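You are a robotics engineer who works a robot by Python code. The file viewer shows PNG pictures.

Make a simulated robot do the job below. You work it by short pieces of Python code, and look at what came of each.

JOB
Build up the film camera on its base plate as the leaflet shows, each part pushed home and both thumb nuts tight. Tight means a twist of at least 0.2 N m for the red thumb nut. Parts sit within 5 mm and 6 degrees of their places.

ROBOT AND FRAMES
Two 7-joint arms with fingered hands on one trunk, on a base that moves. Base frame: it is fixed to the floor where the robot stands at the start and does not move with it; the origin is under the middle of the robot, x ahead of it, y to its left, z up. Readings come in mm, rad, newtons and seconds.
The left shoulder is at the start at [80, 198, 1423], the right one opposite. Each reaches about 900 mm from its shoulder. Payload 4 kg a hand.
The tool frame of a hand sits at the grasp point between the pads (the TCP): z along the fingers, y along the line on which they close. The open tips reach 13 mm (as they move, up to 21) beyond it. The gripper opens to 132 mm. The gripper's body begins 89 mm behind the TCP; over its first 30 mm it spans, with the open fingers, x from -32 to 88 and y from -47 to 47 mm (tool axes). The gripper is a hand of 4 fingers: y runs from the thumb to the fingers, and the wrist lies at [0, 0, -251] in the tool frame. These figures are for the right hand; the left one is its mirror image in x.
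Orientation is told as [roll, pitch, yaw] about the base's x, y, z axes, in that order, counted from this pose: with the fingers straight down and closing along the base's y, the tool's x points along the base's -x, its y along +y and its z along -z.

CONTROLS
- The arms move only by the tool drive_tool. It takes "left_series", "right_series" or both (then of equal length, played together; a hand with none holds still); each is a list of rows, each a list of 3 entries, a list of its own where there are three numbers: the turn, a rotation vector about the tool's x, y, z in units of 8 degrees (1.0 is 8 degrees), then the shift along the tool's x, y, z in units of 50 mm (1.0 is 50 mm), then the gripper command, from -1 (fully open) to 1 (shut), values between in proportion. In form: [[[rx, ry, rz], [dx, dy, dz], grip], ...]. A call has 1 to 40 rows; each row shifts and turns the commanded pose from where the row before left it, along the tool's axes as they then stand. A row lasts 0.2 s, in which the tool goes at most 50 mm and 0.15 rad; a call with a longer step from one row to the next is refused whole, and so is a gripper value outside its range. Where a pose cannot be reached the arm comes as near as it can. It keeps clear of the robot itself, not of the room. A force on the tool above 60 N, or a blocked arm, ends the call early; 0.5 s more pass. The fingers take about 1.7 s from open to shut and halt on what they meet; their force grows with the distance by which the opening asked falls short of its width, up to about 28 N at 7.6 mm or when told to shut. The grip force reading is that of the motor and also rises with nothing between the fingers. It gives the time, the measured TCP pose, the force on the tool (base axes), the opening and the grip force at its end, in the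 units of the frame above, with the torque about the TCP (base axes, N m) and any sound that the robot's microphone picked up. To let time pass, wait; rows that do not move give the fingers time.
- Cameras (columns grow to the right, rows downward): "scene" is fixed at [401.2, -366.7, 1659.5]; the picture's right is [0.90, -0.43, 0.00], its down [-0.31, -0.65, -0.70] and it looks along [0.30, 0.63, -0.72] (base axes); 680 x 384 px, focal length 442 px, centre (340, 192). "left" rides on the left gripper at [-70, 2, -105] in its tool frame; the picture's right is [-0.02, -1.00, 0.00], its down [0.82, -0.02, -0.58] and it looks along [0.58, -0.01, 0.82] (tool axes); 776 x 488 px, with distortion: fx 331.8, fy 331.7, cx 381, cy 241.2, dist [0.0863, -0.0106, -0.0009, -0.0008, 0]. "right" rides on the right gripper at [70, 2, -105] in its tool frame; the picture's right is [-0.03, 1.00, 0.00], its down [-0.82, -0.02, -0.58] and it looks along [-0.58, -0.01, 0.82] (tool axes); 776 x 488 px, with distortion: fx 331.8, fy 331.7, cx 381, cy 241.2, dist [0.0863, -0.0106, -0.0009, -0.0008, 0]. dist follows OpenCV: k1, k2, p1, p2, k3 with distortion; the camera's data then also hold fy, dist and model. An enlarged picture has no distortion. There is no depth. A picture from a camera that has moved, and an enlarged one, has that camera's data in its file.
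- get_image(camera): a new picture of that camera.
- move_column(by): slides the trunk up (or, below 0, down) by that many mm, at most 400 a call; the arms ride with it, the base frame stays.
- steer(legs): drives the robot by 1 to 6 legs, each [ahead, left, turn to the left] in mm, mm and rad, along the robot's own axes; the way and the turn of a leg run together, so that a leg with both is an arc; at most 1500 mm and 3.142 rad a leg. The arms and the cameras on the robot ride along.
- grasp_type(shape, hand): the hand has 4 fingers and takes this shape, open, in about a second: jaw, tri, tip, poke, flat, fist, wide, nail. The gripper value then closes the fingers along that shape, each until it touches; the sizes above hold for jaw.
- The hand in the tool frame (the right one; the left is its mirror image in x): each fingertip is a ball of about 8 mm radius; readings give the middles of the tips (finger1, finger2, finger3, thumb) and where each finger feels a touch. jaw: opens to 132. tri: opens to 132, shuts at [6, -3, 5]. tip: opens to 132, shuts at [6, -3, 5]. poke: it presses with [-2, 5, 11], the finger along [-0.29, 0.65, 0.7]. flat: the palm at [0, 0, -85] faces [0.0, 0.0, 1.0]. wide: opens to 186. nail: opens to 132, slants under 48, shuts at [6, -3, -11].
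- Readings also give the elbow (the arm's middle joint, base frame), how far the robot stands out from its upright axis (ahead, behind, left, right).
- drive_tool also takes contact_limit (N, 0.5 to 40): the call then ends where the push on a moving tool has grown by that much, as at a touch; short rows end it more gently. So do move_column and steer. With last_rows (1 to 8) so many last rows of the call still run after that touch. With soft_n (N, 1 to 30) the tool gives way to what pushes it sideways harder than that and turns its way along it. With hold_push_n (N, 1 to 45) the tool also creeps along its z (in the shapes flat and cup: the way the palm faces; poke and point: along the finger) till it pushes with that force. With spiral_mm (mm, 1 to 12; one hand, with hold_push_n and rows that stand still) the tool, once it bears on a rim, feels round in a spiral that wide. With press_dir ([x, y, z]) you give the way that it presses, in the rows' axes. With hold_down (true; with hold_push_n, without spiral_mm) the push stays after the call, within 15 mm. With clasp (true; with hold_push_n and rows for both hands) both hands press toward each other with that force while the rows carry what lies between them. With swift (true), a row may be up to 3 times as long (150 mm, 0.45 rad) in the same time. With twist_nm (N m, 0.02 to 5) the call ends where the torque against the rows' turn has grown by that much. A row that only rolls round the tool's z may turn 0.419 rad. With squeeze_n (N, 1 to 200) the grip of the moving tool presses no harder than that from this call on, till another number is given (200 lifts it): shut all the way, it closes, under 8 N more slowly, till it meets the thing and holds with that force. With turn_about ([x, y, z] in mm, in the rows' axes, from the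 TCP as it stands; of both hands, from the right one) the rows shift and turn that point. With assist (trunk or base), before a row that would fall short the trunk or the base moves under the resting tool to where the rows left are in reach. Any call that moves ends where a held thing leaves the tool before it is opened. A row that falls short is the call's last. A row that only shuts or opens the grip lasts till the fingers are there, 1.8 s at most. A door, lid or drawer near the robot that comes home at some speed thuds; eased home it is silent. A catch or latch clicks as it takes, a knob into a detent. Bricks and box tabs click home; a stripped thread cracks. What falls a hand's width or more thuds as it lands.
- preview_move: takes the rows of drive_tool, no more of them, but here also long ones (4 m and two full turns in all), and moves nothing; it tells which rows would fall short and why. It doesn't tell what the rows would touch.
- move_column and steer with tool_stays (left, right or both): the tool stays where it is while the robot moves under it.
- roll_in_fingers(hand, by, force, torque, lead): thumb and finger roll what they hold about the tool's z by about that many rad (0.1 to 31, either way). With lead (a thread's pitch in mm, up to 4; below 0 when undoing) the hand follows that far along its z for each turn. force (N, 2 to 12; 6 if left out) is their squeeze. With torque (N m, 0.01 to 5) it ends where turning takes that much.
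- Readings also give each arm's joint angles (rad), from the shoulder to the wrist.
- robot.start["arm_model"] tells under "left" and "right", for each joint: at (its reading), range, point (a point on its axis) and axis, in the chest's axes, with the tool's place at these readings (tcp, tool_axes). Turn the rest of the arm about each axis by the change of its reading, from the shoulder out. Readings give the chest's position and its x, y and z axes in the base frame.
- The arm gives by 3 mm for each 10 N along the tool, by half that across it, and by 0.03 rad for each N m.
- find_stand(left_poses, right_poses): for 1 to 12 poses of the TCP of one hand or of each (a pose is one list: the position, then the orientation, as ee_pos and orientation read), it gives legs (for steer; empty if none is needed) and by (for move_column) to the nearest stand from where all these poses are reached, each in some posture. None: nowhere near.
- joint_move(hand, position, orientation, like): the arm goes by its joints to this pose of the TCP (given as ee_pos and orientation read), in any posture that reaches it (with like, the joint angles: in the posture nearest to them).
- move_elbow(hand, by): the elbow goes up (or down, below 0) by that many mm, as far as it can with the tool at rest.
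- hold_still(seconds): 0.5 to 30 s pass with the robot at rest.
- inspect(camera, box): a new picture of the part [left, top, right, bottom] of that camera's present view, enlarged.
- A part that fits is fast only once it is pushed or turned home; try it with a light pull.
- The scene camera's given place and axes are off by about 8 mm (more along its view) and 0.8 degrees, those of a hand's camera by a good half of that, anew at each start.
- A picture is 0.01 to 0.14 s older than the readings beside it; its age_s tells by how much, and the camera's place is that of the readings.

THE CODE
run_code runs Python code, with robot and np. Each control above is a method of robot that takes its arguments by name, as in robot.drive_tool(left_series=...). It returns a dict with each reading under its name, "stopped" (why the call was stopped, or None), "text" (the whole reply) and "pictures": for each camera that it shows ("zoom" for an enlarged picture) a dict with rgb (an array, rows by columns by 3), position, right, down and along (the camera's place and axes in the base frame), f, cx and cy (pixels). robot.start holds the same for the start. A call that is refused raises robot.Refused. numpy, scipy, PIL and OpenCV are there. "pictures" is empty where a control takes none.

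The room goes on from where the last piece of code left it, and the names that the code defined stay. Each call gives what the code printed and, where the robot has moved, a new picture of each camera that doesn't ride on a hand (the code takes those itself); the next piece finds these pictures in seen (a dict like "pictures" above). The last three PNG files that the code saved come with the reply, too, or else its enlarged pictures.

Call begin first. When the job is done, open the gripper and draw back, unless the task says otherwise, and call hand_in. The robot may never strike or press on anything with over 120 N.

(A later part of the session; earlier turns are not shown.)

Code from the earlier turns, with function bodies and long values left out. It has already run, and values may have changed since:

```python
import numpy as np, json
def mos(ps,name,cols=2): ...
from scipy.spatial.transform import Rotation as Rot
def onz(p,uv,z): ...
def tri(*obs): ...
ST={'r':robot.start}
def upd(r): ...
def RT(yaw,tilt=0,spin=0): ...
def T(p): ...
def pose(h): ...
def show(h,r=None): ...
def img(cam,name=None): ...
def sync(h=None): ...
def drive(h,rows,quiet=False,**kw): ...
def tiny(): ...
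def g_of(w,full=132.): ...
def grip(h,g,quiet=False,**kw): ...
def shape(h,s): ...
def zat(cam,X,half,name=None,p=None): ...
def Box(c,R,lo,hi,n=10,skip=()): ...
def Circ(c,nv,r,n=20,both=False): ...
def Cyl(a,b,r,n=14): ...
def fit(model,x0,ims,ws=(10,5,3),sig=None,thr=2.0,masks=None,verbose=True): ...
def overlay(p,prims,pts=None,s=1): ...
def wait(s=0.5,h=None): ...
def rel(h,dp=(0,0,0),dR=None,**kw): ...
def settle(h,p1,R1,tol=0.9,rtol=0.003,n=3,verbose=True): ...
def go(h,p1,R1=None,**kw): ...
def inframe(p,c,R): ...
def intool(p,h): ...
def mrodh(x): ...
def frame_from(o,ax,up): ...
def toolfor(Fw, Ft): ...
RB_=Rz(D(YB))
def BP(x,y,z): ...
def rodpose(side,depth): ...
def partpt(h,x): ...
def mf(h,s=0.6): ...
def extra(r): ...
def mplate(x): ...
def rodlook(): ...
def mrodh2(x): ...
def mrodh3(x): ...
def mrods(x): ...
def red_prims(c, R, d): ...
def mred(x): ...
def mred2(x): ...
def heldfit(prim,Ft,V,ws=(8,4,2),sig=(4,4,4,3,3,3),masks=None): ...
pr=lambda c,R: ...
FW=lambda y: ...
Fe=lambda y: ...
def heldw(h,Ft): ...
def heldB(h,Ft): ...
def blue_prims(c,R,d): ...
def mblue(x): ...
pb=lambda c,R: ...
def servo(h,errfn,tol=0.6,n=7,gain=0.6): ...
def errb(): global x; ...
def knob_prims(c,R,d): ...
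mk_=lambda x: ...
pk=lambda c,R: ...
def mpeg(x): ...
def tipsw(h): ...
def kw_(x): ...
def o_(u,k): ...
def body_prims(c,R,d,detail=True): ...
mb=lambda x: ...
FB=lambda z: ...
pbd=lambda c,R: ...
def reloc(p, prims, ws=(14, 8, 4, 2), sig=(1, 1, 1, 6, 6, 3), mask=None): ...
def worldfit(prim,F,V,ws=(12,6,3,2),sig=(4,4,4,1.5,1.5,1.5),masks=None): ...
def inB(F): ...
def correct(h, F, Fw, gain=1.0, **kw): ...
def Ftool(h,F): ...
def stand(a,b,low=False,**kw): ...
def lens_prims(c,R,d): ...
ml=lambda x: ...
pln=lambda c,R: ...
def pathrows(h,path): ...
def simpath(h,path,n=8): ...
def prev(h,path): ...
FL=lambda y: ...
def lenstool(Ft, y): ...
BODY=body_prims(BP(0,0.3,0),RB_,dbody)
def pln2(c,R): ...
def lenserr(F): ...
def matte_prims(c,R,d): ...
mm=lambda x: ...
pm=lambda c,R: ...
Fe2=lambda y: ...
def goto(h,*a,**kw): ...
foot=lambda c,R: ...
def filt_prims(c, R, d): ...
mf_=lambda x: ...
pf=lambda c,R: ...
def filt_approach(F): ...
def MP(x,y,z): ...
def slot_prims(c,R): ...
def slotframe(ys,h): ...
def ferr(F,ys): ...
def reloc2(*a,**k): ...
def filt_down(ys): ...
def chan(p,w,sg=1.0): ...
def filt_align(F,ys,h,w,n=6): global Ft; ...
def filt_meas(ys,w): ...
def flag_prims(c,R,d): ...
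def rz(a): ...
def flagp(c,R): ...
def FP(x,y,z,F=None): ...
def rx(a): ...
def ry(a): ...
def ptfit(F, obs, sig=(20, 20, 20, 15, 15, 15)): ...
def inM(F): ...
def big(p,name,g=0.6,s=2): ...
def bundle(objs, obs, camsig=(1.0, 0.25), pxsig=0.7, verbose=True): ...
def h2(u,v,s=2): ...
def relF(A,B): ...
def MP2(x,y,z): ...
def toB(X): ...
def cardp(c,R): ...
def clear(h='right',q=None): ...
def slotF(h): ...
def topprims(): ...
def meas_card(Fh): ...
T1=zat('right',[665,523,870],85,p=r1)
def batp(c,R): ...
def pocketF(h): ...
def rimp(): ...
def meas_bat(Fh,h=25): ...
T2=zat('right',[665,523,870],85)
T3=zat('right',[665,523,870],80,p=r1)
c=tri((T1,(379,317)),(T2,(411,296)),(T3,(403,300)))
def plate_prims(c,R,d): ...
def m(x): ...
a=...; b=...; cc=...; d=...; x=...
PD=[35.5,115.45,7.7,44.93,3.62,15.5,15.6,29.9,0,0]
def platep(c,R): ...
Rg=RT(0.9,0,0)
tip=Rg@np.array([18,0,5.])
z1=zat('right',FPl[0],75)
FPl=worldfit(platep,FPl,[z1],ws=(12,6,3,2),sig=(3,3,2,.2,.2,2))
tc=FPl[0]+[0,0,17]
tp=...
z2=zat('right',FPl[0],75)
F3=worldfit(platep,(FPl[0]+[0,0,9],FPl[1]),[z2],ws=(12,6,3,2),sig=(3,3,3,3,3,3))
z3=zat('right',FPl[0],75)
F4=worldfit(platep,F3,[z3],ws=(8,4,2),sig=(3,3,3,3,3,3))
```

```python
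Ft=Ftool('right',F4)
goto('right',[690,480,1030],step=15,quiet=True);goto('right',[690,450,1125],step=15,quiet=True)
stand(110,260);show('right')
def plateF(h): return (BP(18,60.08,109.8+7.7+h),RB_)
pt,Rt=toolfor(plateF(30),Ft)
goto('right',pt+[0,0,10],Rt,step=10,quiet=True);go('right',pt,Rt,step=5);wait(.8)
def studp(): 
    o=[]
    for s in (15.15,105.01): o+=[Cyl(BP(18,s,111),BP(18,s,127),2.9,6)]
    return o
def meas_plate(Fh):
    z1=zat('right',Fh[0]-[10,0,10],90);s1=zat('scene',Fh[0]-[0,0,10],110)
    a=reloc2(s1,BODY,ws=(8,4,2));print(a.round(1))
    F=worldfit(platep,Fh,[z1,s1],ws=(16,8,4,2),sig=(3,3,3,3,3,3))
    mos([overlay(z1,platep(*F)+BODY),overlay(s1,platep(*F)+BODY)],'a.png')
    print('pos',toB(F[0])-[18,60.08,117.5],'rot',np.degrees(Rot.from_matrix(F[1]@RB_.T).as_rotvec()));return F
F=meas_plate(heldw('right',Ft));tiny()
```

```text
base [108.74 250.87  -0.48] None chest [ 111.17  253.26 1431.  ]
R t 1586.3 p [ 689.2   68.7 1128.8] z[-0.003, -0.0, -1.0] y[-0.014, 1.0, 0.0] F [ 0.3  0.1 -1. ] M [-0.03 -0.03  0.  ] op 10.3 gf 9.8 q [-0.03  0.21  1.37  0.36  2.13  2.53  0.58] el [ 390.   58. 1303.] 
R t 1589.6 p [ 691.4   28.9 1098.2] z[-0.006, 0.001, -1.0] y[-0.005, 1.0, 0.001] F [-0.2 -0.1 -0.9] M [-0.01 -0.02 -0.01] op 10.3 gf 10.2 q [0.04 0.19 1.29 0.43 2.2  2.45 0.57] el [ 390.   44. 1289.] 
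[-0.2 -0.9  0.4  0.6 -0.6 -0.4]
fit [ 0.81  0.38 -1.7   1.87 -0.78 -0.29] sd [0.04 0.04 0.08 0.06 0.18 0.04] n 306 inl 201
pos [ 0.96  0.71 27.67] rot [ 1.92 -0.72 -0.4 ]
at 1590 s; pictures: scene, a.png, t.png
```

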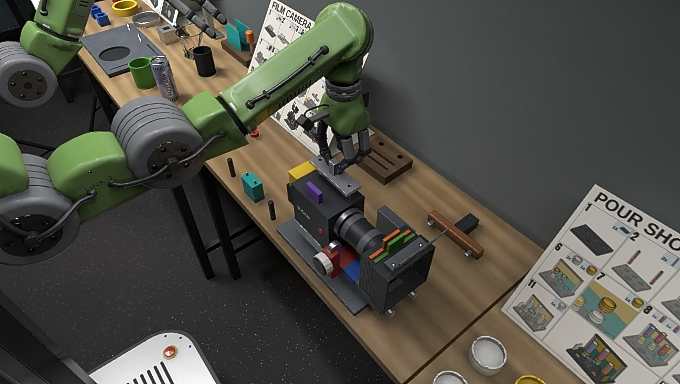

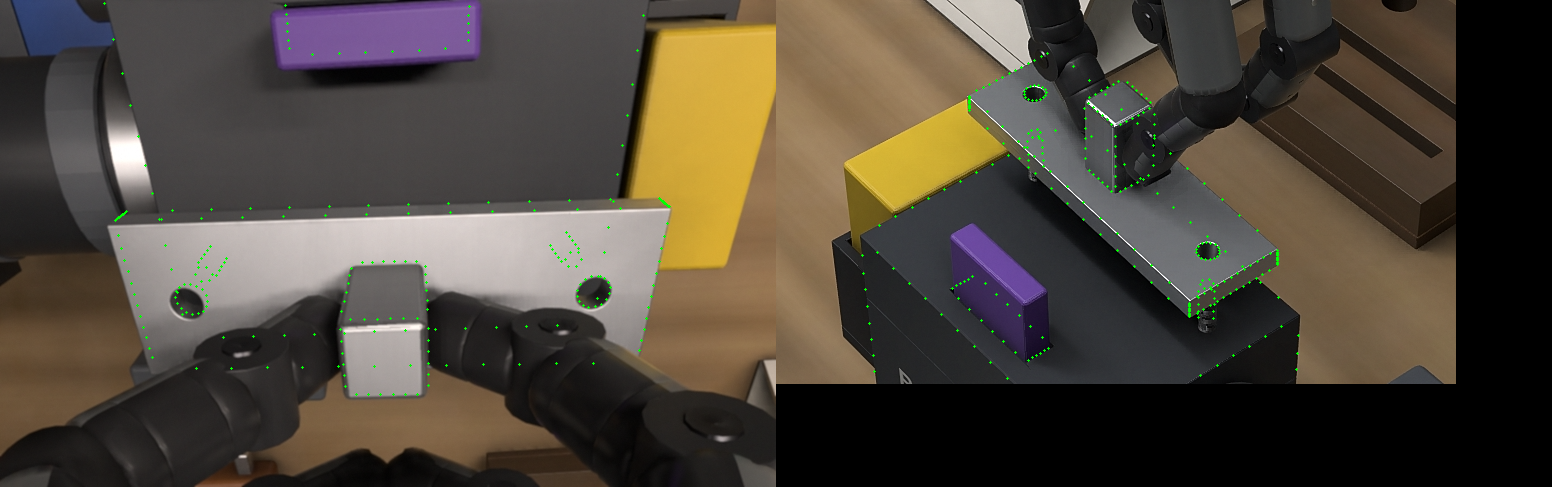

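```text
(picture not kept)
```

```python
CARD=[Box(BP(-30.95,59.87,80),RB_,[-4.8,-19.6,31],[4.8,19.6,54.8],8,skip=((2,0),))]
def meas_plate(Fh):
    z1=zat('right',Fh[0]-[15,0,10],105);s1=zat('scene',Fh[0]-[0,0,10],110)
    a=reloc2(s1,BODY[:3],ws=(8,4,2));print(a.round(1))
    z0=dict(z1);Fa=worldfit(platep,Fh,[z1],ws=(16,8,4,2),sig=(3,3,3,3,3,3))
    Fb=worldfit(platep,Fh,[s1],ws=(8,4,2),sig=(3,3,1,1,1,3))
    for F in (Fh,Fa,Fb): print('pos',toB(F[0])-[18,60.08,117.5],'rot',np.degrees(Rot.from_matrix(F[1]@RB_.T).as_rotvec()))
    mos([overlay(z1,platep(*Fa)+BODY[:1]+CARD),overlay(s1,platep(*Fb)+BODY)],'a.png');return Fa,Fb
Fa,Fb=meas_plate(heldw('right',Ft));tiny()
```

```text
[-0.2 -0.6  0.5  0.6 -0.4 -1.1]
fit [ 0.72 -0.13  0.12  1.32 -0.77  0.01] sd [0.04 0.04 0.11 0.09 0.37 0.06] n 144 inl 122
fit [-0.84 -1.35  0.05  1.53 -0.53 -0.02] sd [0.4  0.52 0.63 0.11 0.21 0.09] n 186 inl 164
pos [ 0.15  0.34 29.37] rot [ 0.05  0.06 -0.11]
pos [ 0.86  0.2  29.49] rot [ 1.37 -0.7  -0.11]
pos [-0.71 -1.   29.42] rot [ 1.58 -0.47 -0.13]
at 1590 s; pictures: a.png, t.png
```

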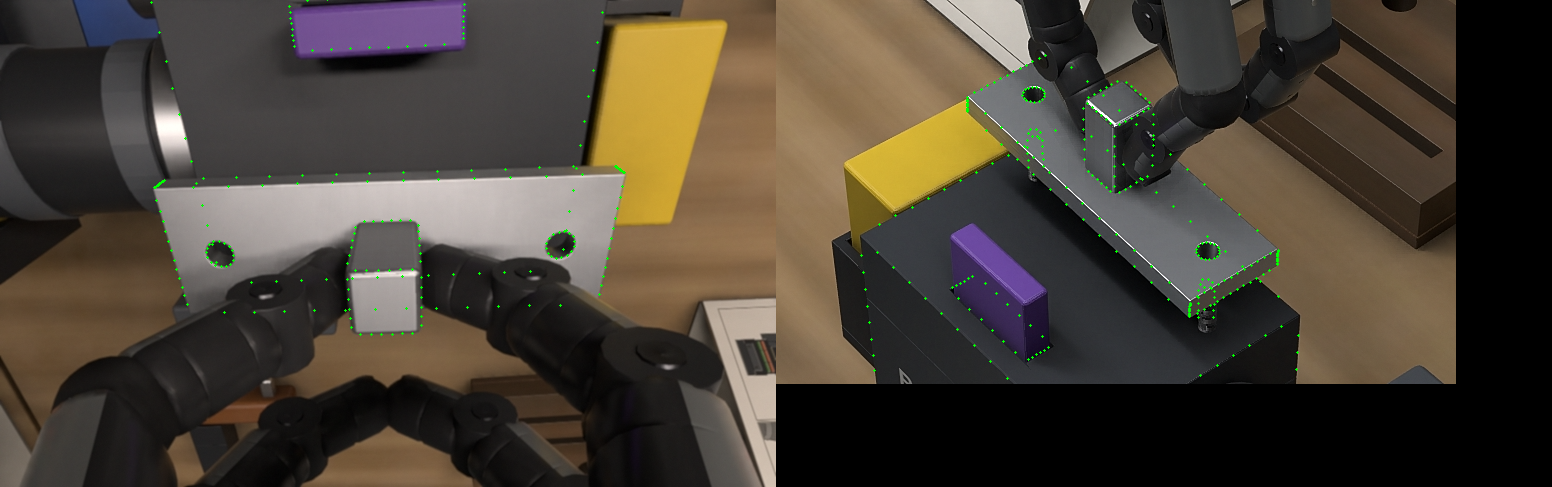

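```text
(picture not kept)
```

```python
F=((Fa[0]*0.6+Fb[0]*0.4),Fa[1]);Ft=Ftool('right',F)
correct('right',F,plateF(24),step=2,rstep=0.02);wait(.5)
for i in range(2):
    e=plateF(24)[0]-heldw('right',Ft)[0];print(e)
    if np.abs(e[:2]).max()<0.7:break
    rel('right',e*[.6,.6,0],quiet=True)
r=rel('right',[0,0,-28],step=1.5,contact_limit=2.5);wait(.5);print(mf('right'))
Fa,Fb=meas_plate(heldw('right',Ft));tiny()
```

```text
[0.62 0.74 1.01]
[ 1.4  -0.28  0.41]
R t 1596.9 p [ 691.7   28.9 1068.7] z[-0.021, -0.019, -1.0] y[-0.01, 1.0, -0.019] F [1.1 0.3 0.2] M [ 0.02  0.01 -0.02] op 11.0 gf 10.2 q [0.03 0.19 1.2  0.46 2.22 2.38 0.62] el [ 388.   43. 1273.] STOP stopped in row 18 (right hand): the force on the tool changed by as much as was asked; the commanded pose now lies on the row's line, as far along as the tool got
[ 0.55  0.49 -0.58]
[-0.  -1.3  0.8  0.6 -0.9 -1.2]
fit [ 0.24  0.61  0.21 -0.22 -1.4   0.1 ] sd [0.05 0.04 0.13 0.1  0.24 0.07] n 139 inl 109
fit [-0.56 -0.18  0.04 -0.11 -0.33 -0.05] sd [0.39 0.52 0.65 0.11 0.2  0.08] n 188 inl 161
pos [ 0.06 -0.63  0.34] rot [0.22 0.15 0.19]
pos [ 0.31 -0.02  0.55] rot [-0.   -1.25  0.3 ]
pos [-0.5  -0.8   0.38] rot [ 0.11 -0.18  0.14]
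at 1598 s; pictures: scene, a.png, t.png
```

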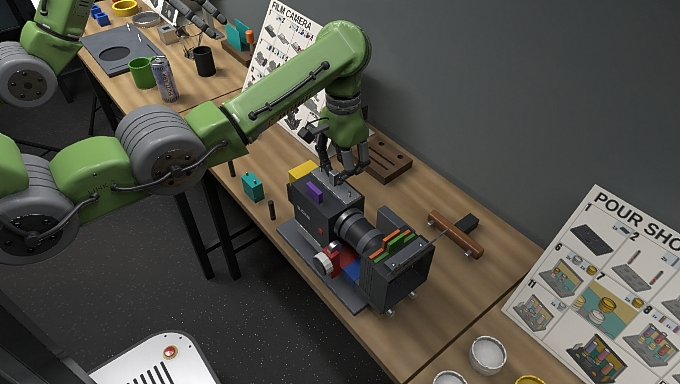

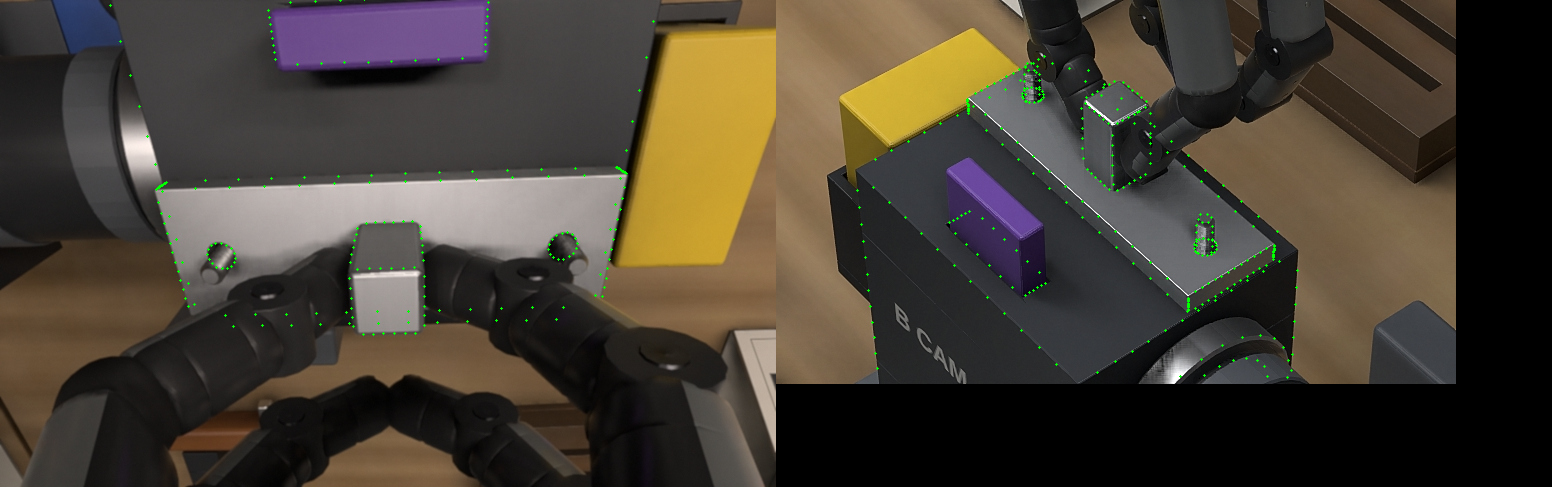

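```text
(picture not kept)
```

```python
rel('right',[0,0,-1],quiet=True)
drive('right',[[[0,0,0],[0,0,0],float(g_of(w))] for w in (10,18,26)],quiet=True,squeeze_n=200);wait(.5)
rel('right',[0,0,45],step=8,quiet=True);wait(.6)
z1=zat('right',BP(10,60,118),95);s1=zat('scene',BP(10,60,120),90)
FPl=worldfit(platep,plateF(0),[z1],ws=(8,4,2),sig=(3,3,1,.3,.3,2));print(toB(FPl[0]))
goto('right',[700,150,1130],quiet=True)
shape('right','tip')
r=grip('right',g_of(26));print(ST['r']['right_fingertips'])
try:
    r=upd(robot.roll_in_fingers(hand='right',by=0.5));print(r['text'])
except Exception as e: print(e)
sync('right')
mos([overlay(z1,platep(*FPl)),s1,img('right')],'a.png');tiny()
```

```text
fit [-0.52 -0.69  0.23 -0.11  0.17  0.01] sd [0.04 0.04 0.13 0.11 0.14 0.05] n 152 inl 128
[ 17.47  59.4  117.73]
R t 1607.5 p [ 700.6  148.6 1128.5] z[-0.019, -0.018, -1.0] y[-0.01, 1.0, -0.018] F [ 0.7 -0.4  0.6] M [0.   0.   0.03] op 24.5 gf 0.0 q [-0.2   0.36  1.19  0.4   2.09  2.56  0.71] el [ 409.   98. 1305.] 
[[18.6, 18.7, 5.8], [-17.6, 17.8, 4.9], [-18.0, -17.8, 5.0], [18.2, -20.2, 4.4]]
t: 1611.0
left_ee_pos: [518.8, 611.7, 1236.6]
left_orientation: [0.0, -0.607, 0.236]
left_force: [0.1, -0.2, 0.6]
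left_mean force: [0.13, 0.05, 0.0]
left_wrist_torque: [0.01, 0.02, -0.03]
left_opening: 131.6
left_grasp_force: 0.1
left_shape: jaw
left_fingertips: [[-18.3, 74.4, 4.5], [18.1, 74.2, 4.6], [17.4, -74.5, 4.4], [-18.6, -74.1, 4.9]]
left_joint angles: [0.082, -0.445, 1.511, 1.393, 0.922, -2.353, 2.395]
left_elbow: [165.6, 508.9, 1228.8]
right_ee_pos: [646.0, 309.2, 1128.5]
right_orientation: [-0.018, 0.019, 0.247]
right_force: [0.4, -0.1, -0.5]
right_mean force: [-0.14, 0.1, -0.07]
right_wrist_torque: [0.01, 0.02, -0.01]
right_opening: 0.0
right_grasp_force: 9.1
right_shape: tip
right_fingertips: [[17.5, 5.6, 6.3], [-17.7, 6.9, 4.9], [-18.6, -4.2, 5.2], [18.9, -4.6, 6.1]]
right_joint angles: [-0.199, 0.356, 1.189, 0.396, 2.089, 2.564, 0.714]
right_elbow: [374.2, 191.8, 1305.1]
trunk travel left (down, up): [-840.0, 0.0]
robot x, y, heading: [46.8, 269.2, 0.229]
stands out: [659.0, 275.0, 307.0, 277.0]
chest position: [50.6, 270.2, 1431.5]
chest axes: [[0.9731, 0.2305, -0.0024], [-0.2305, 0.9731, -0.0004], [0.0023, 0.0009, 1.0]]
stops so far: 7
fingers rolled: 0.0
strokes: 0
stopped: the jaws are shut, and hold nothing
at 1611 s; pictures: scene, a.png, t.png
```

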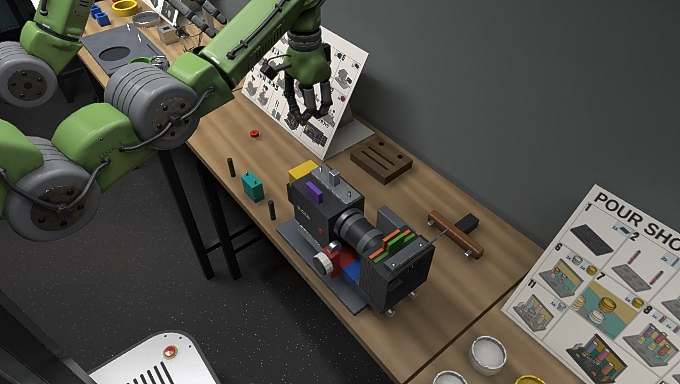

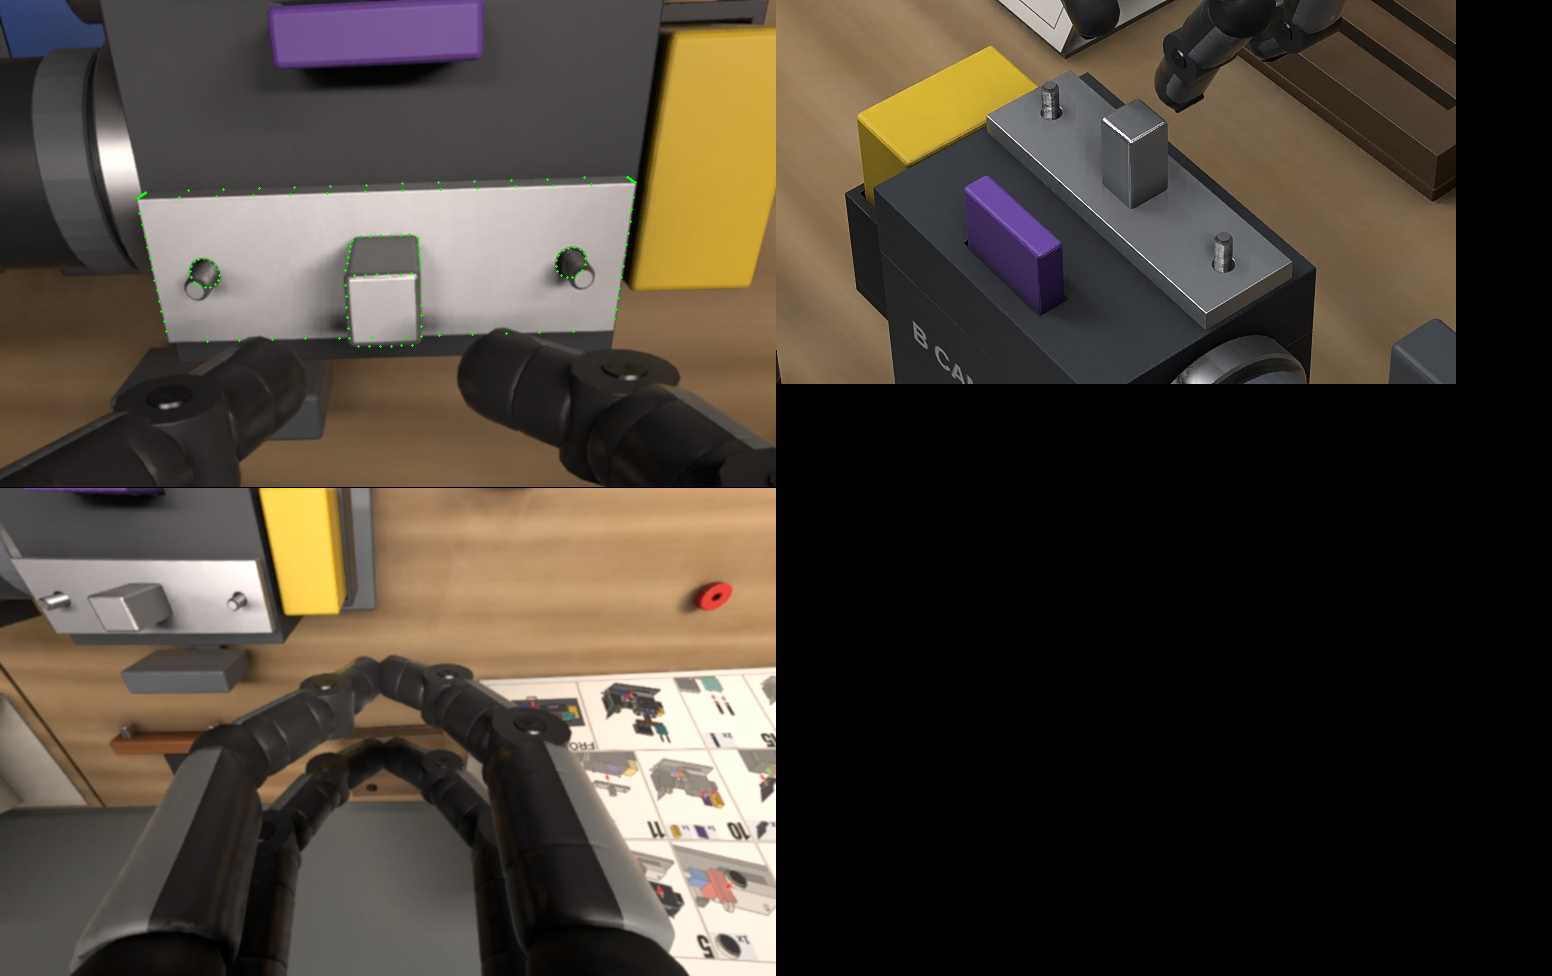

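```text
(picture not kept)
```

```python
grip('right',g_of(90),quiet=True,squeeze_n=200)
stand(130,600)
goto('right',[680,470,1000],RT(0,0),quiet=True)
goto('right',[715,468,920],RT(0,0),step=20,quiet=True);wait(1)
N1=zat('right',[722,468,868],30)
goto('right',[690,468,905],RT(0,30),step=20,quiet=True);wait(1)
r1=img('right');N2=zat('right',[722,468,868],30,p=r1);show('right')
N3=zat('scene',[722,468,868],30)
mos([N1,N2,N3,r1],'a.png');tiny()
```

```text
base [129.7  596.94  -0.19] None chest [ 130.72  590.52 1430.3 ]
R t 1622.6 p [689.3 471.2 907.7] z[0.495, 0.001, -0.869] y[-0.003, 1.0, 0.0] F [ 0.   0.9 -0.1] M [ 0.02 -0.01 -0.01] op 89.4 gf 0.1 q [-0.21 -0.27  0.68  1.29  2.63  1.4   1.39] el [ 262.  407. 1125.]
at 1623 s; pictures: scene, a.png, t.png
```

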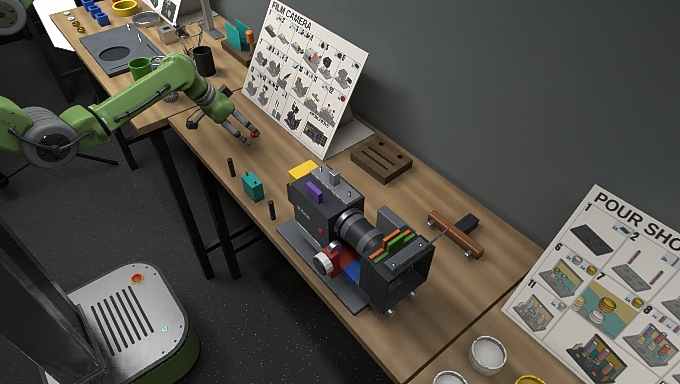

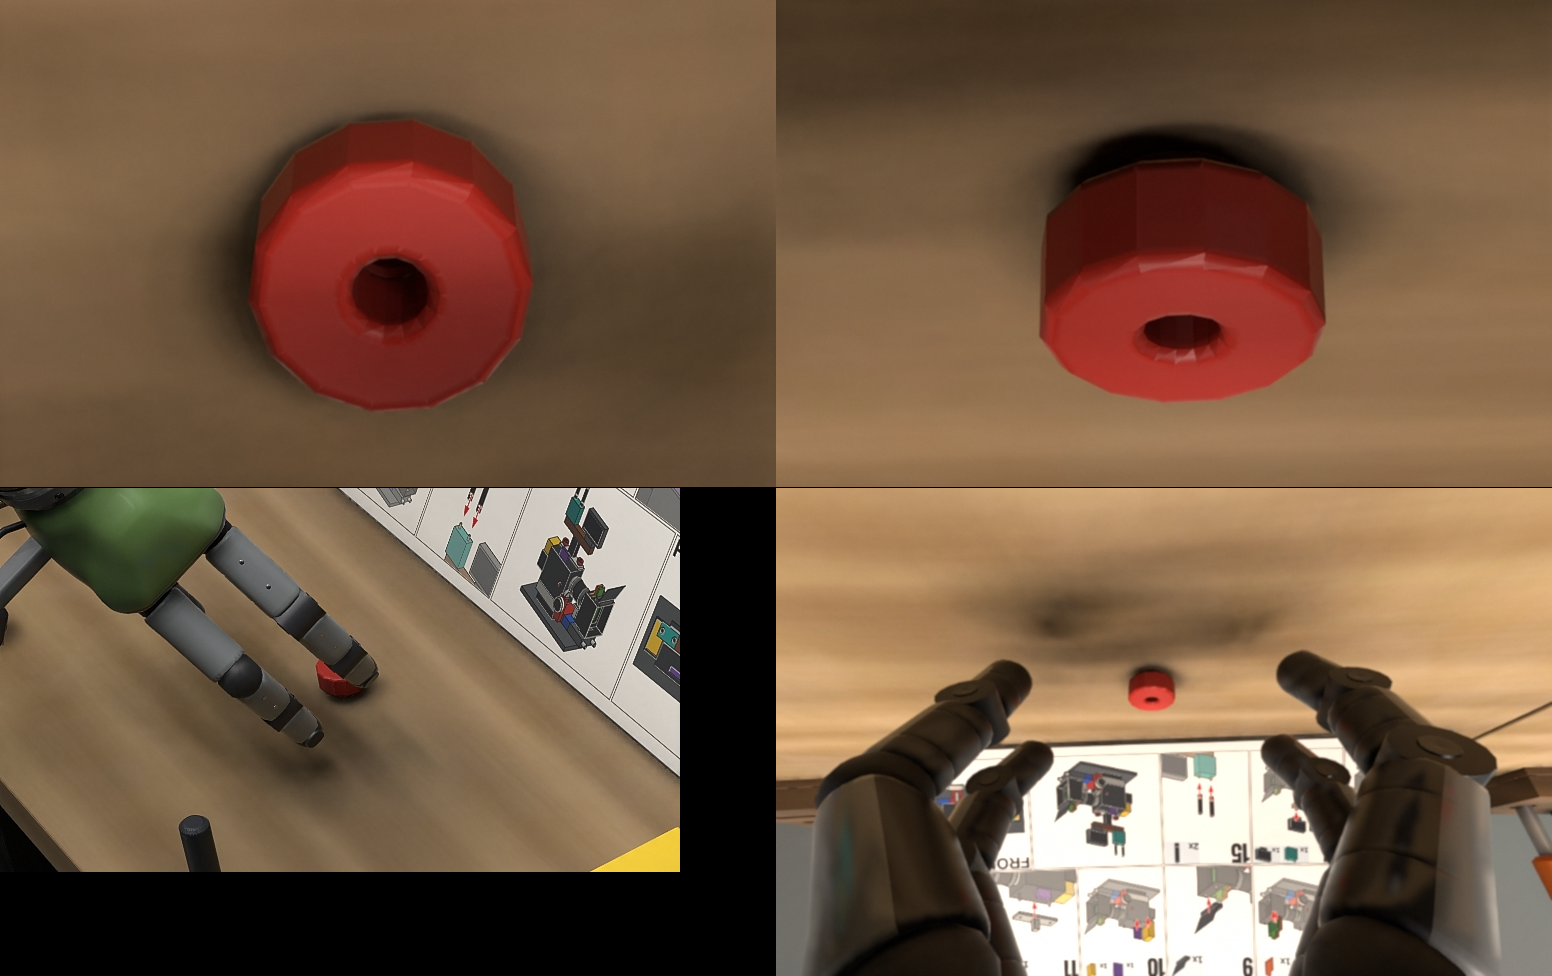

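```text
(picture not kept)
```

```python
a=tri((N1,(390,290)),(N2,(406,333)));print(a)
RED=[1,-1,0]
def halfcirc(c,nv,r,n=20):
    # only the camera-side half of a circle
    def f(cam):
        P,Tn,V=Circ(c,nv,r,n,True)(cam)[0];return [(P,Tn,((P-c)@(cam-c-np.dot(cam-c,nv)*np.array(nv)))>0.25*r*np.linalg.norm(cam-c-np.dot(cam-c,nv)*np.array(nv)))]
    return f
def farcirc(c,nv,r,n=20):
    def f(cam):
        P,Tn,V=Circ(c,nv,r,n,True)(cam)[0];return [(P,Tn,((P-c)@(cam-c-np.dot(cam-c,nv)*np.array(nv)))<0)]
    return f
def nut_prims(c,R,d):
    r,h,hr=d;c=np.array(c,float);n=R[:,2]
    return [farcirc(c-0.4*n,n,r-0.3,40),halfcirc(c-h*n,n,r,40),Cyl(c-n*1.2,c-h*n,r,5),farcirc(c-n*0.7,n,hr,12),halfcirc(c-n*0.3,n,hr+0.3,12)]
def m(x): return nut_prims(x[:3],np.eye(3),x[3:])
x=fit(m,[*a[0],13,10,3.3],[N1,N2],ws=(14,8,4,2),sig=[3]*6)
mos([overlay(p,m(x)) for p in (N1,N2)],'a.png')
```

```text
(array([721.79, 468.89, 877.13]), [0.63, 0.63])
fit [721.91 469.09 877.33  12.62   9.22   2.9 ] sd [0.06 0.03 0.06 0.03 0.07 0.05] n 80 inl 38
at 1623 s; pictures: a.png
```

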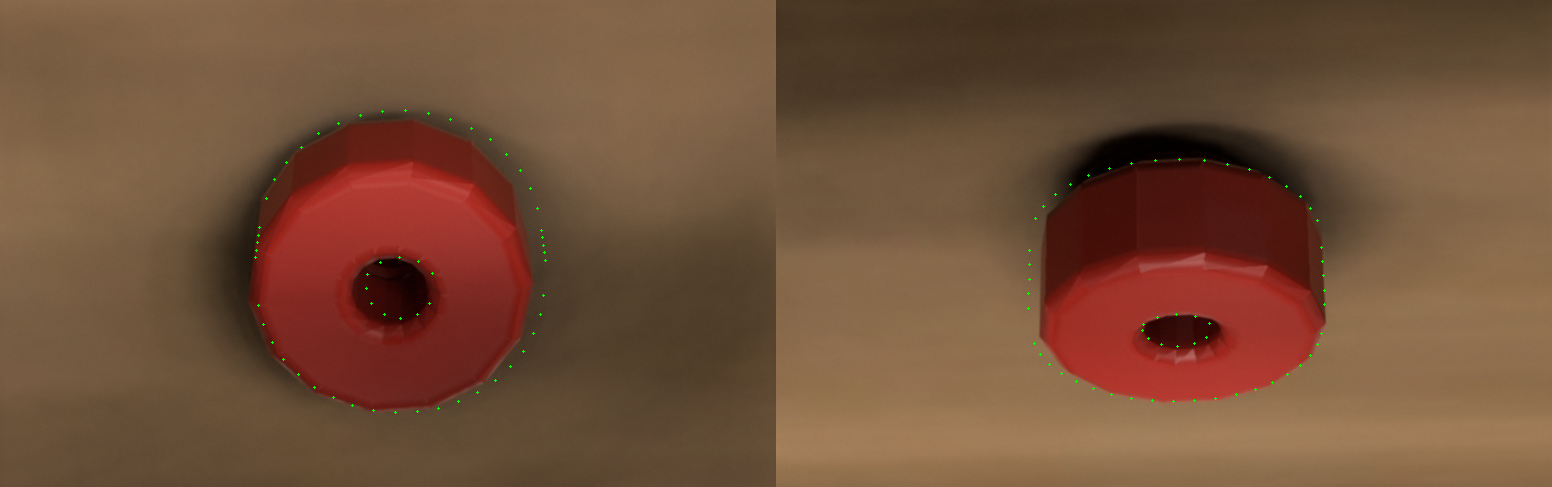

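```python
ND=[12.05,9.6,3.2]
def nutp(c,R): return nut_prims(c,R,ND)
FN=(np.array([721.9,469,877.2]),np.eye(3))
Rg=RT(0);tip=Rg@np.array([18,0,5.])
goto('right',FN[0]+[0,0,25]-tip,Rg,g=g_of(40),step=10,quiet=True);settle('right',FN[0]+[0,0,18]-tip,Rg);wait(.6)
def fitnut(F,V,ws=(20,10,5,2),sig=(3,3,1,.1,.1,.01)): return worldfit(nutp,F,[chan(v,RED) for v in V],ws=ws,sig=sig)
z1=zat('right',FN[0],35);FN=fitnut(FN,[z1]);print(FN[0])
def pair(h='right',k=1): tp=tipsw(h);return (tp[0]+tp[3])/2 if k>0 else (tp[1]+tp[2])/2
def servo(tc,k=1,n=3,tol=0.9,h='right',cl=3):
    for i in range(n):
        e=tc-pair(h,k)
        if np.abs(e).max()<tol:break
        r=rel(h,e*(0.65 if np.linalg.norm(e)<4 else 1),step=3,quiet=True,contact_limit=cl)
        if r['stopped']:break
    print('servo',(tc-pair(h,k)).round(1))
servo(FN[0]+[0,0,-4.8],n=4)
grip('right',g_of(14),squeeze_n=8);wait(.5);print((tipsw('right')-FN[0]).round(1).tolist(),ST['r']['right_touch'])
z2=zat('right',FN[0],45);p0=pose('right')
r=upd(robot.roll_in_fingers(hand='right',by=0.4));print([l for l in r['text'].split('\n') if not l.startswith('left')]);sync('right')
print((tipsw('right')-FN[0]).round(1).tolist())
z3=zat('right',FN[0],45)
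mos([overlay(z1,nutp(*FN)),z2,z3],'a.png');tiny()
```

```text
R t 1626.2 p [738.7 468.  901. ] z[0.0, 0.0, -1.0] y[-0.003, 1.0, 0.0] F [-0.3 -0.3  1. ] M [ 0.02 -0.   -0.04] op 39.6 gf 0.1 q [-0.13  0.46  0.48  0.58  2.56  1.84  1.12] el [ 438.  427. 1202.] 
fit [ 2.19 -0.04 -0.51 -0.01 -0.01 -0.  ] sd [0.09 0.03 0.2  0.1  0.1  0.01] n 58 inl 34
[724.09 468.96 876.69]
servo [-0.5 -0.4 -0.5]
R t 1631.4 p [742.3 469.2 877.3] z[0.0, 0.0, -1.0] y[-0.003, 1.0, 0.0] F [ 0.5  0.1 -0.2] M [0.   0.   0.01] op 15.7 gf 7.6 q [-0.14  0.53  0.37  0.54  2.61  1.73  1.18] el [ 443.  429. 1206.] 
[[-0.2, 18.5, -3.9], [35.9, 6.4, -1.2], [35.9, -7.9, -1.8], [0.2, -16.4, -4.4]] [[19.0, 12.3, 5.4], None, None, [18.3, -11.8, 5.1]]
['t: 1637.5', 'right_ee_pos: [611.4, 630.8, 877.3]', 'right_orientation: [-0.002, 0.004, -0.165]', 'right_force: [0.4, 0.0, 0.1]', 'right_mean force: [-0.02, -0.2, -0.19]', 'right_wrist_torque: [-0.01, 0.0, 0.0]', 'right_opening: 23.3', 'right_grasp_force: 0.0', 'right_shape: tip', 'right_fingertips: [[18.4, 20.1, 5.5], [-16.7, 20.6, 5.0], [-18.0, -19.1, 5.4], [18.3, -20.1, 4.8]]', 'right_joint angles: [-0.136, 0.562, 0.278, 0.62, 2.597, 1.761, 1.562]', 'right_elbow: [331.4, 522.2, 1196.1]', 'trunk travel left (down, up): [-833.0, 7.0]', 'robot x, y, heading: [-14.4, 610.8, 0.234]', 'stands out: [671.0, 275.0, 307.0, 275.0]', 'chest position: [-12.6, 608.8, 1425.9]', 'chest axes: [[0.9722, 0.234, -0.0025], [-0.234, 0.9722, -0.0003], [0.0024, 0.0009, 1.0]]', 'stops so far: 7', 'fingers rolled: 0.401', 'strokes: 1']
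[[9.4, 26.1, -4.9], [41.9, 12.8, -4.5], [27.6, -24.2, -4.8], [-6.2, -10.9, -4.1]]
at 1638 s; pictures: scene, a.png, t.png
```

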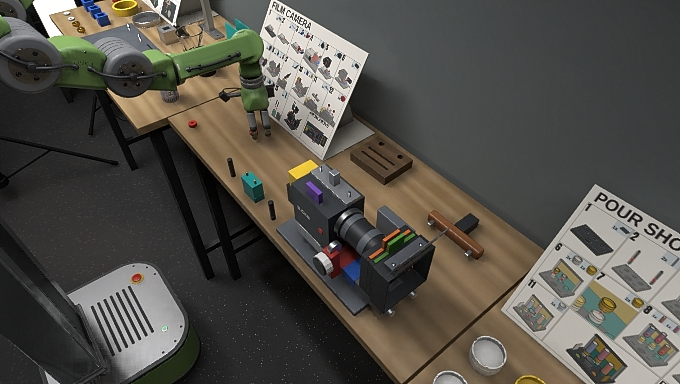

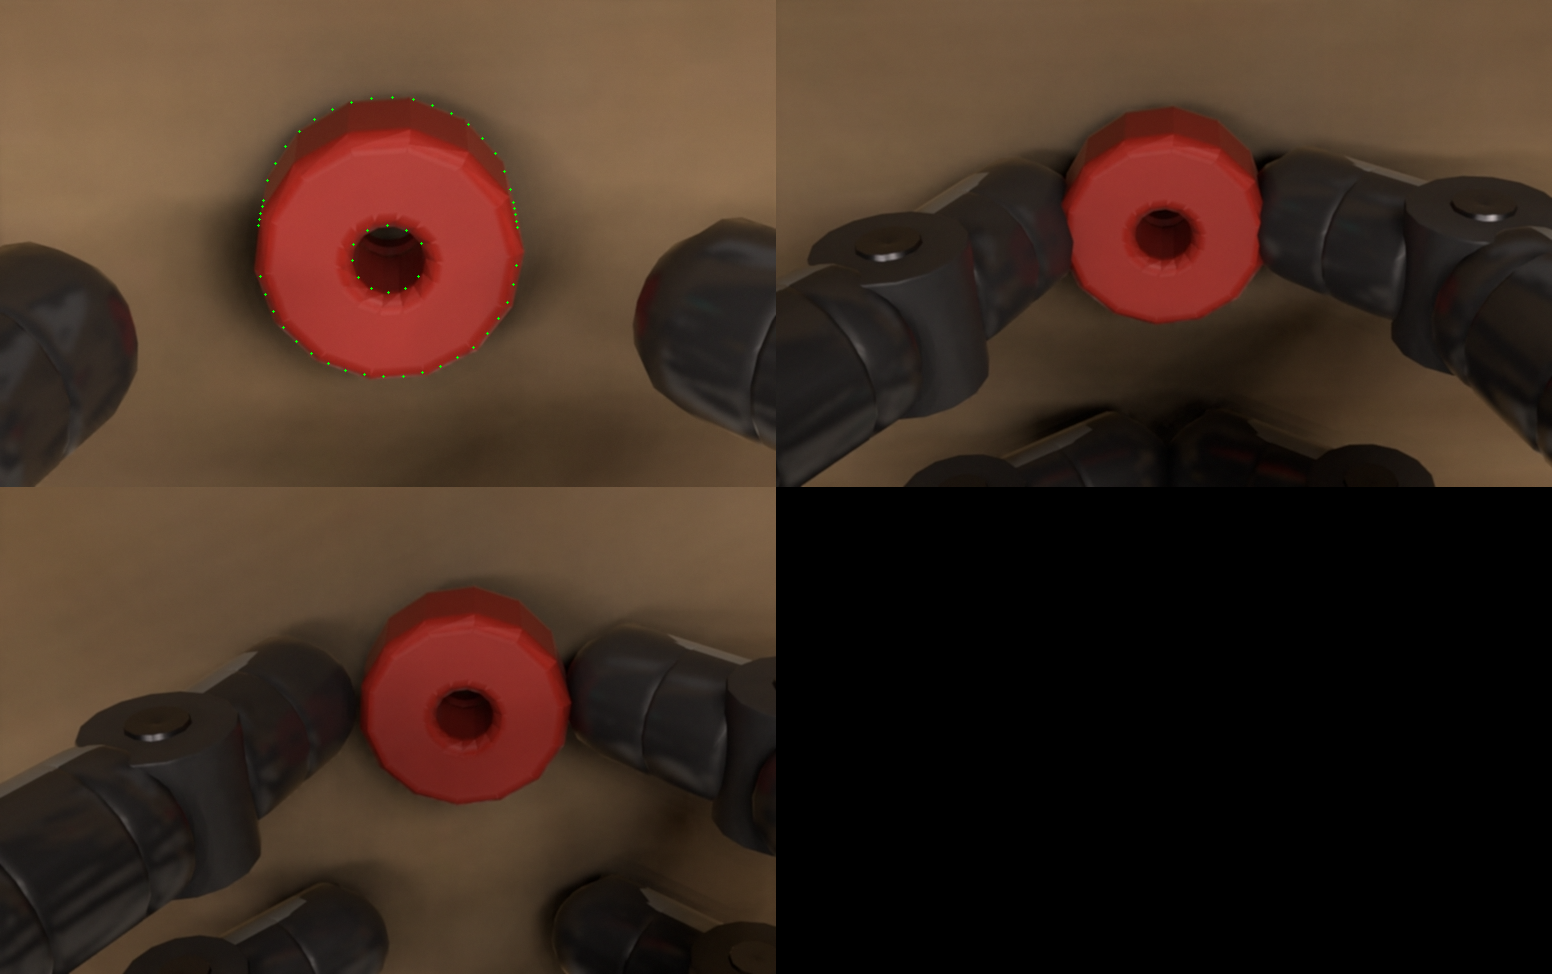

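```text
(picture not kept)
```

```python
grip('right',g_of(34),quiet=True,squeeze_n=200);wait(.5)
z1=zat('right',pair(),40);FN=fitnut((np.array([*pair()[:2],876.8]),np.eye(3)),[z1]);print(FN[0]-pair())
servo(FN[0]+[0,0,-4.5],n=4,tol=0.7)
grip('right',g_of(14),squeeze_n=8);wait(.5);print((tipsw('right')-FN[0]).round(1).tolist(),ST['r']['right_touch'])
rel('right',[0,0,25],step=5);wait(.6)
z2=zat('right',pair(),35);F2=worldfit(nutp,(FN[0]+[0,0,24],FN[1]),[chan(z2,RED)],ws=(20,10,5,2),sig=(3,3,2,2,2,.01));Ft=Ftool('right',F2);print(Ft)
mos([overlay(z1,nutp(*FN)),overlay(z2,nutp(*F2))],'a.png');tiny()
```

```text
fit [ 1.71  1.1  -0.86  0.    0.01 -0.  ] sd [0.09 0.05 0.21 0.1  0.1  0.01] n 58 inl 29
[1.71 1.1  2.96]
servo [-0.4 -0.9  0.4]
R t 1642.3 p [744.9 471.  875.1] z[-0.004, -0.0, -1.0] y[0.392, 0.92, -0.002] F [-0.  -0.6 -0.5] M [0. 0. 0.] op 17.1 gf 8.2 q [-0.14  0.58  0.26  0.61  2.6   1.75  1.57] el [ 448.  431. 1204.] 
[[7.5, 16.0, -5.9], [37.0, -8.2, -2.5], [31.8, -19.5, -2.1], [-6.0, -15.5, -4.8]] [[19.0, 12.6, 4.4], None, None, [17.7, -11.9, 5.4]]
R t 1644.3 p [744.2 470.7 900.8] z[-0.004, -0.0, -1.0] y[0.392, 0.92, -0.002] F [ 0.1 -0.   0.1] M [0.01 0.01 0.01] op 17.1 gf 8.5 q [-0.14  0.53  0.35  0.65  2.55  1.86  1.52] el [ 443.  429. 1200.] 
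fit [-0.34  1.63  1.21  7.04  2.7  -0.  ] sd [0.1  0.08 0.2  0.7  0.59 0.01] n 54 inl 23
(array([18.91,  0.83, -0.18]), array([[-0.92,  0.39, -0.09],
       [ 0.39,  0.91, -0.1 ],
       [ 0.04, -0.12, -0.99]]))
at 1645 s; pictures: scene, a.png, t.png
```

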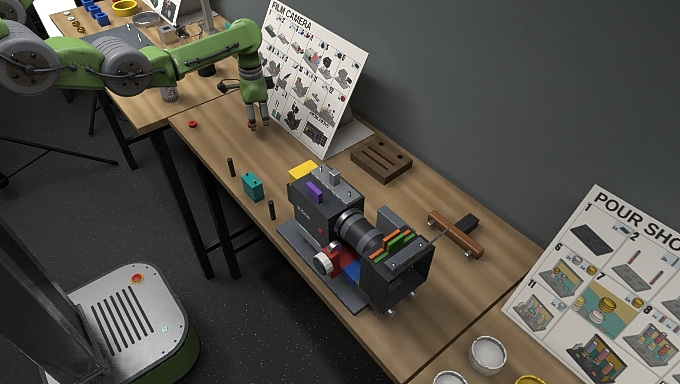

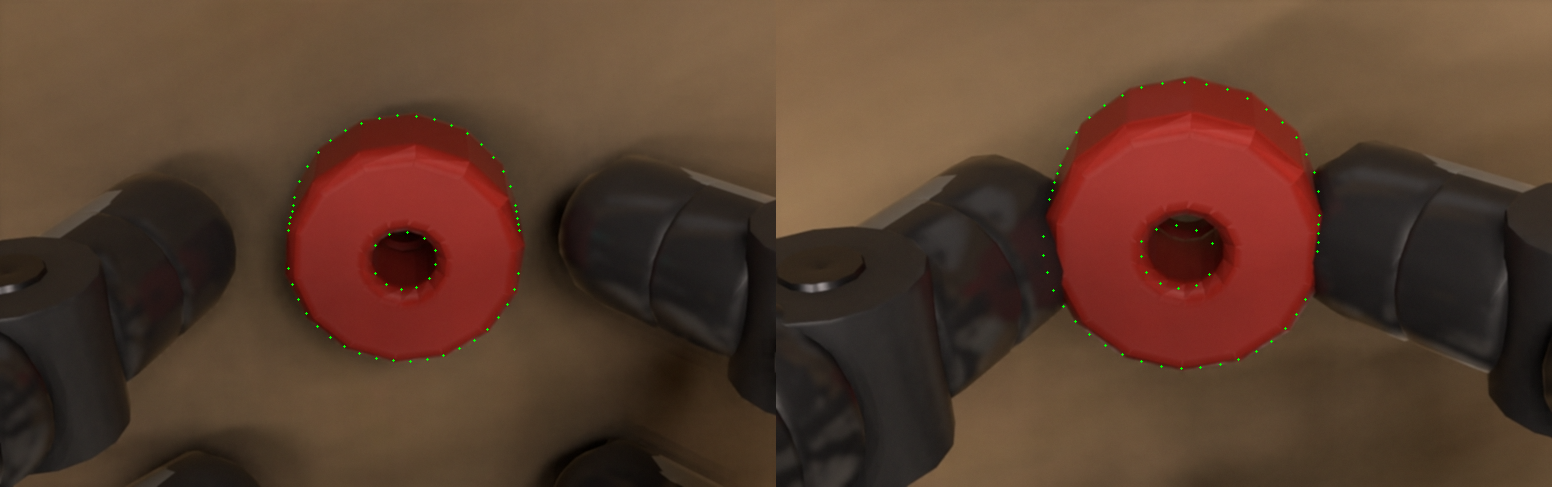

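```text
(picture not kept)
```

```python
Ft=(np.array([18.7,0.7,0.0]),np.diag([-1,1,-1.]))
goto('right',[730,450,1000],step=20,quiet=True);goto('right',[700,400,1120],RT(60),step=20,quiet=True)
stand(110,270);show('right');show('left')
SR=BP(18,105.01,0);SF=BP(18,15.15,0)
def nutpose(S,ztop,yaw,k=1,off=(0,0,0)):
    R=RT(yaw);return np.array([S[0],S[1],ztop])-R@(np.array([18.*k,0,0.5])+off),R
Rs=RT(145);pt=np.array([SR[0],SR[1],930+130+16+12])-Rs@Ft[0]
prev('right',[(pt+[0,0,25],Rs),(pt,Rs),nutpose(SR,1075,90),nutpose(SR,1065,35)])
lp=[([620,400,1220],RT(-20,32,70)),([590,330,1180],RT(-45,32,140)),([570,215,1110],RT(-55,38,180))]
prev('left',lp)
```

```text
base [106.66 275.86  -0.25] None chest [ 111.08  264.8  1430.3 ]
R t 1651.6 p [ 677.6   72.2 1118.4] z[0.004, 0.003, -1.0] y[-0.862, 0.507, -0.002] F [-0.3  0.3  0.8] M [ 0.04 -0.03  0.02] op 17.1 gf 7.7 q [-0.01  0.12  1.41  0.41  2.14  2.52 -0.46] el [ 376.   75. 1294.] 
L t 1651.6 p [ 647.1  488.8 1237.7] z[0.57, 0.005, -0.822] y[-0.001, 1.0, 0.005] F [-0.6 -0.5  0.3] M [0.05 0.02 0.06] op 131.6 gf 0.0 q [ 0.09 -0.42  1.48  1.41  0.94 -2.37  2.41] el [ 285.  480. 1227.] 
  sim [ 657.27   85.48 1113.  ] [-0.04  0.01  1.63  0.23  2.24  2.38 -1.82] el [ 355.   74. 1309.] err 0.001
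  sim [ 657.27   85.48 1088.  ] [-0.04 -0.02  1.57  0.28  2.28  2.32 -1.78] el [ 354.   74. 1295.] err 0.000
  sim [ 672.19   92.18 1075.5 ] [-0.06  0.06  1.34  0.47  2.23  2.39 -0.86] el [ 371.   77. 1270.] err 0.001
  sim [ 686.94   84.5  1065.5 ] [-0.04  0.17  1.1   0.64  2.18  2.47  0.03] el [ 387.   74. 1249.] err 0.001
19 every row is in reach
  sim [ 620.  400. 1220.] [-0.05 -0.35  1.3   1.58  1.25 -2.62  1.25] el [ 290.  457. 1205.] err 0.000
  sim [ 590.  330. 1180.] [-0.12 -0.19  0.9   1.83  1.63 -2.81 -0.03] el [ 294.  450. 1163.] err 0.000
  sim [ 570.  215. 1110.] [-0.39  0.06  0.17  2.17  1.17 -2.26 -1.14] el [ 266.  432. 1108.] err 0.000
22 every row is in reach
at 1652 s; pictures: scene
```

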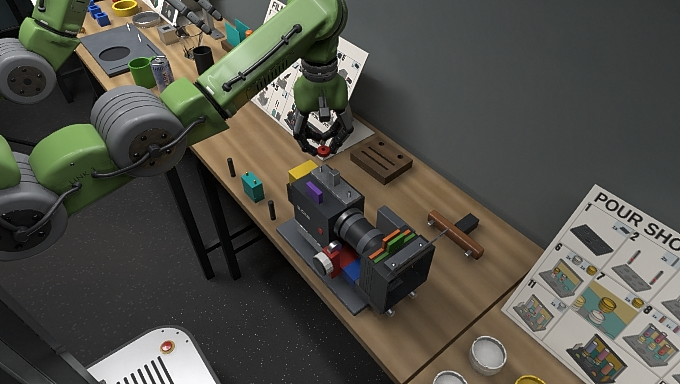

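```python
lp=[([620,400,1220],RT(-20,32,70)),([620,330,1180],RT(-55,32,140)),([640,240,1088],RT(-80,38,180))]
for p_,R_ in lp: goto('left',p_,R_,quiet=True)
show('left')
goto('right',pt+[0,0,25],Rs,step=20,quiet=True);go('right',pt,Rs,step=6);wait(.8)
def nutviews(S,hz=138):
    X=np.array([S[0],S[1],930+hz]);return zat('right',X,40),zat('left',X,40),zat('scene',X,45)
V=nutviews(SR);Fh=heldw('right',Ft)
STUD=lambda S:[Cyl([S[0],S[1],1048.5],[S[0],S[1],1058],2.9,6),Circ([S[0],S[1],1059.8],[0,0,1],2.1,8)]
mos([overlay(v,nutp(*Fh)+STUD(SR)+platep(*FPl)) for v in V]+[img('left')],'a.png');tiny()
```

```text
L t 1661.3 p [ 640.3  242.7 1086.1] z[0.103, -0.609, -0.786] y[-0.986, -0.169, 0.002] F [-0.6  0.4  1.2] M [ 0.02 -0.01  0.  ] op 131.6 gf 0.1 q [-0.16  0.15  0.49  1.52  1.51 -2.33 -1.67] el [ 341.  443. 1147.] 
R t 1667.8 p [ 658.1   85.  1090.7] z[-0.002, 0.0, -1.0] y[-0.573, -0.82, 0.001] F [ 0.1 -0.8  0. ] M [-0.    0.04  0.  ] op 17.1 gf 8.0 q [-0.03 -0.02  1.52  0.39  2.2   2.43 -1.87] el [ 355.   76. 1277.]
at 1669 s; pictures: scene, a.png, t.png
```

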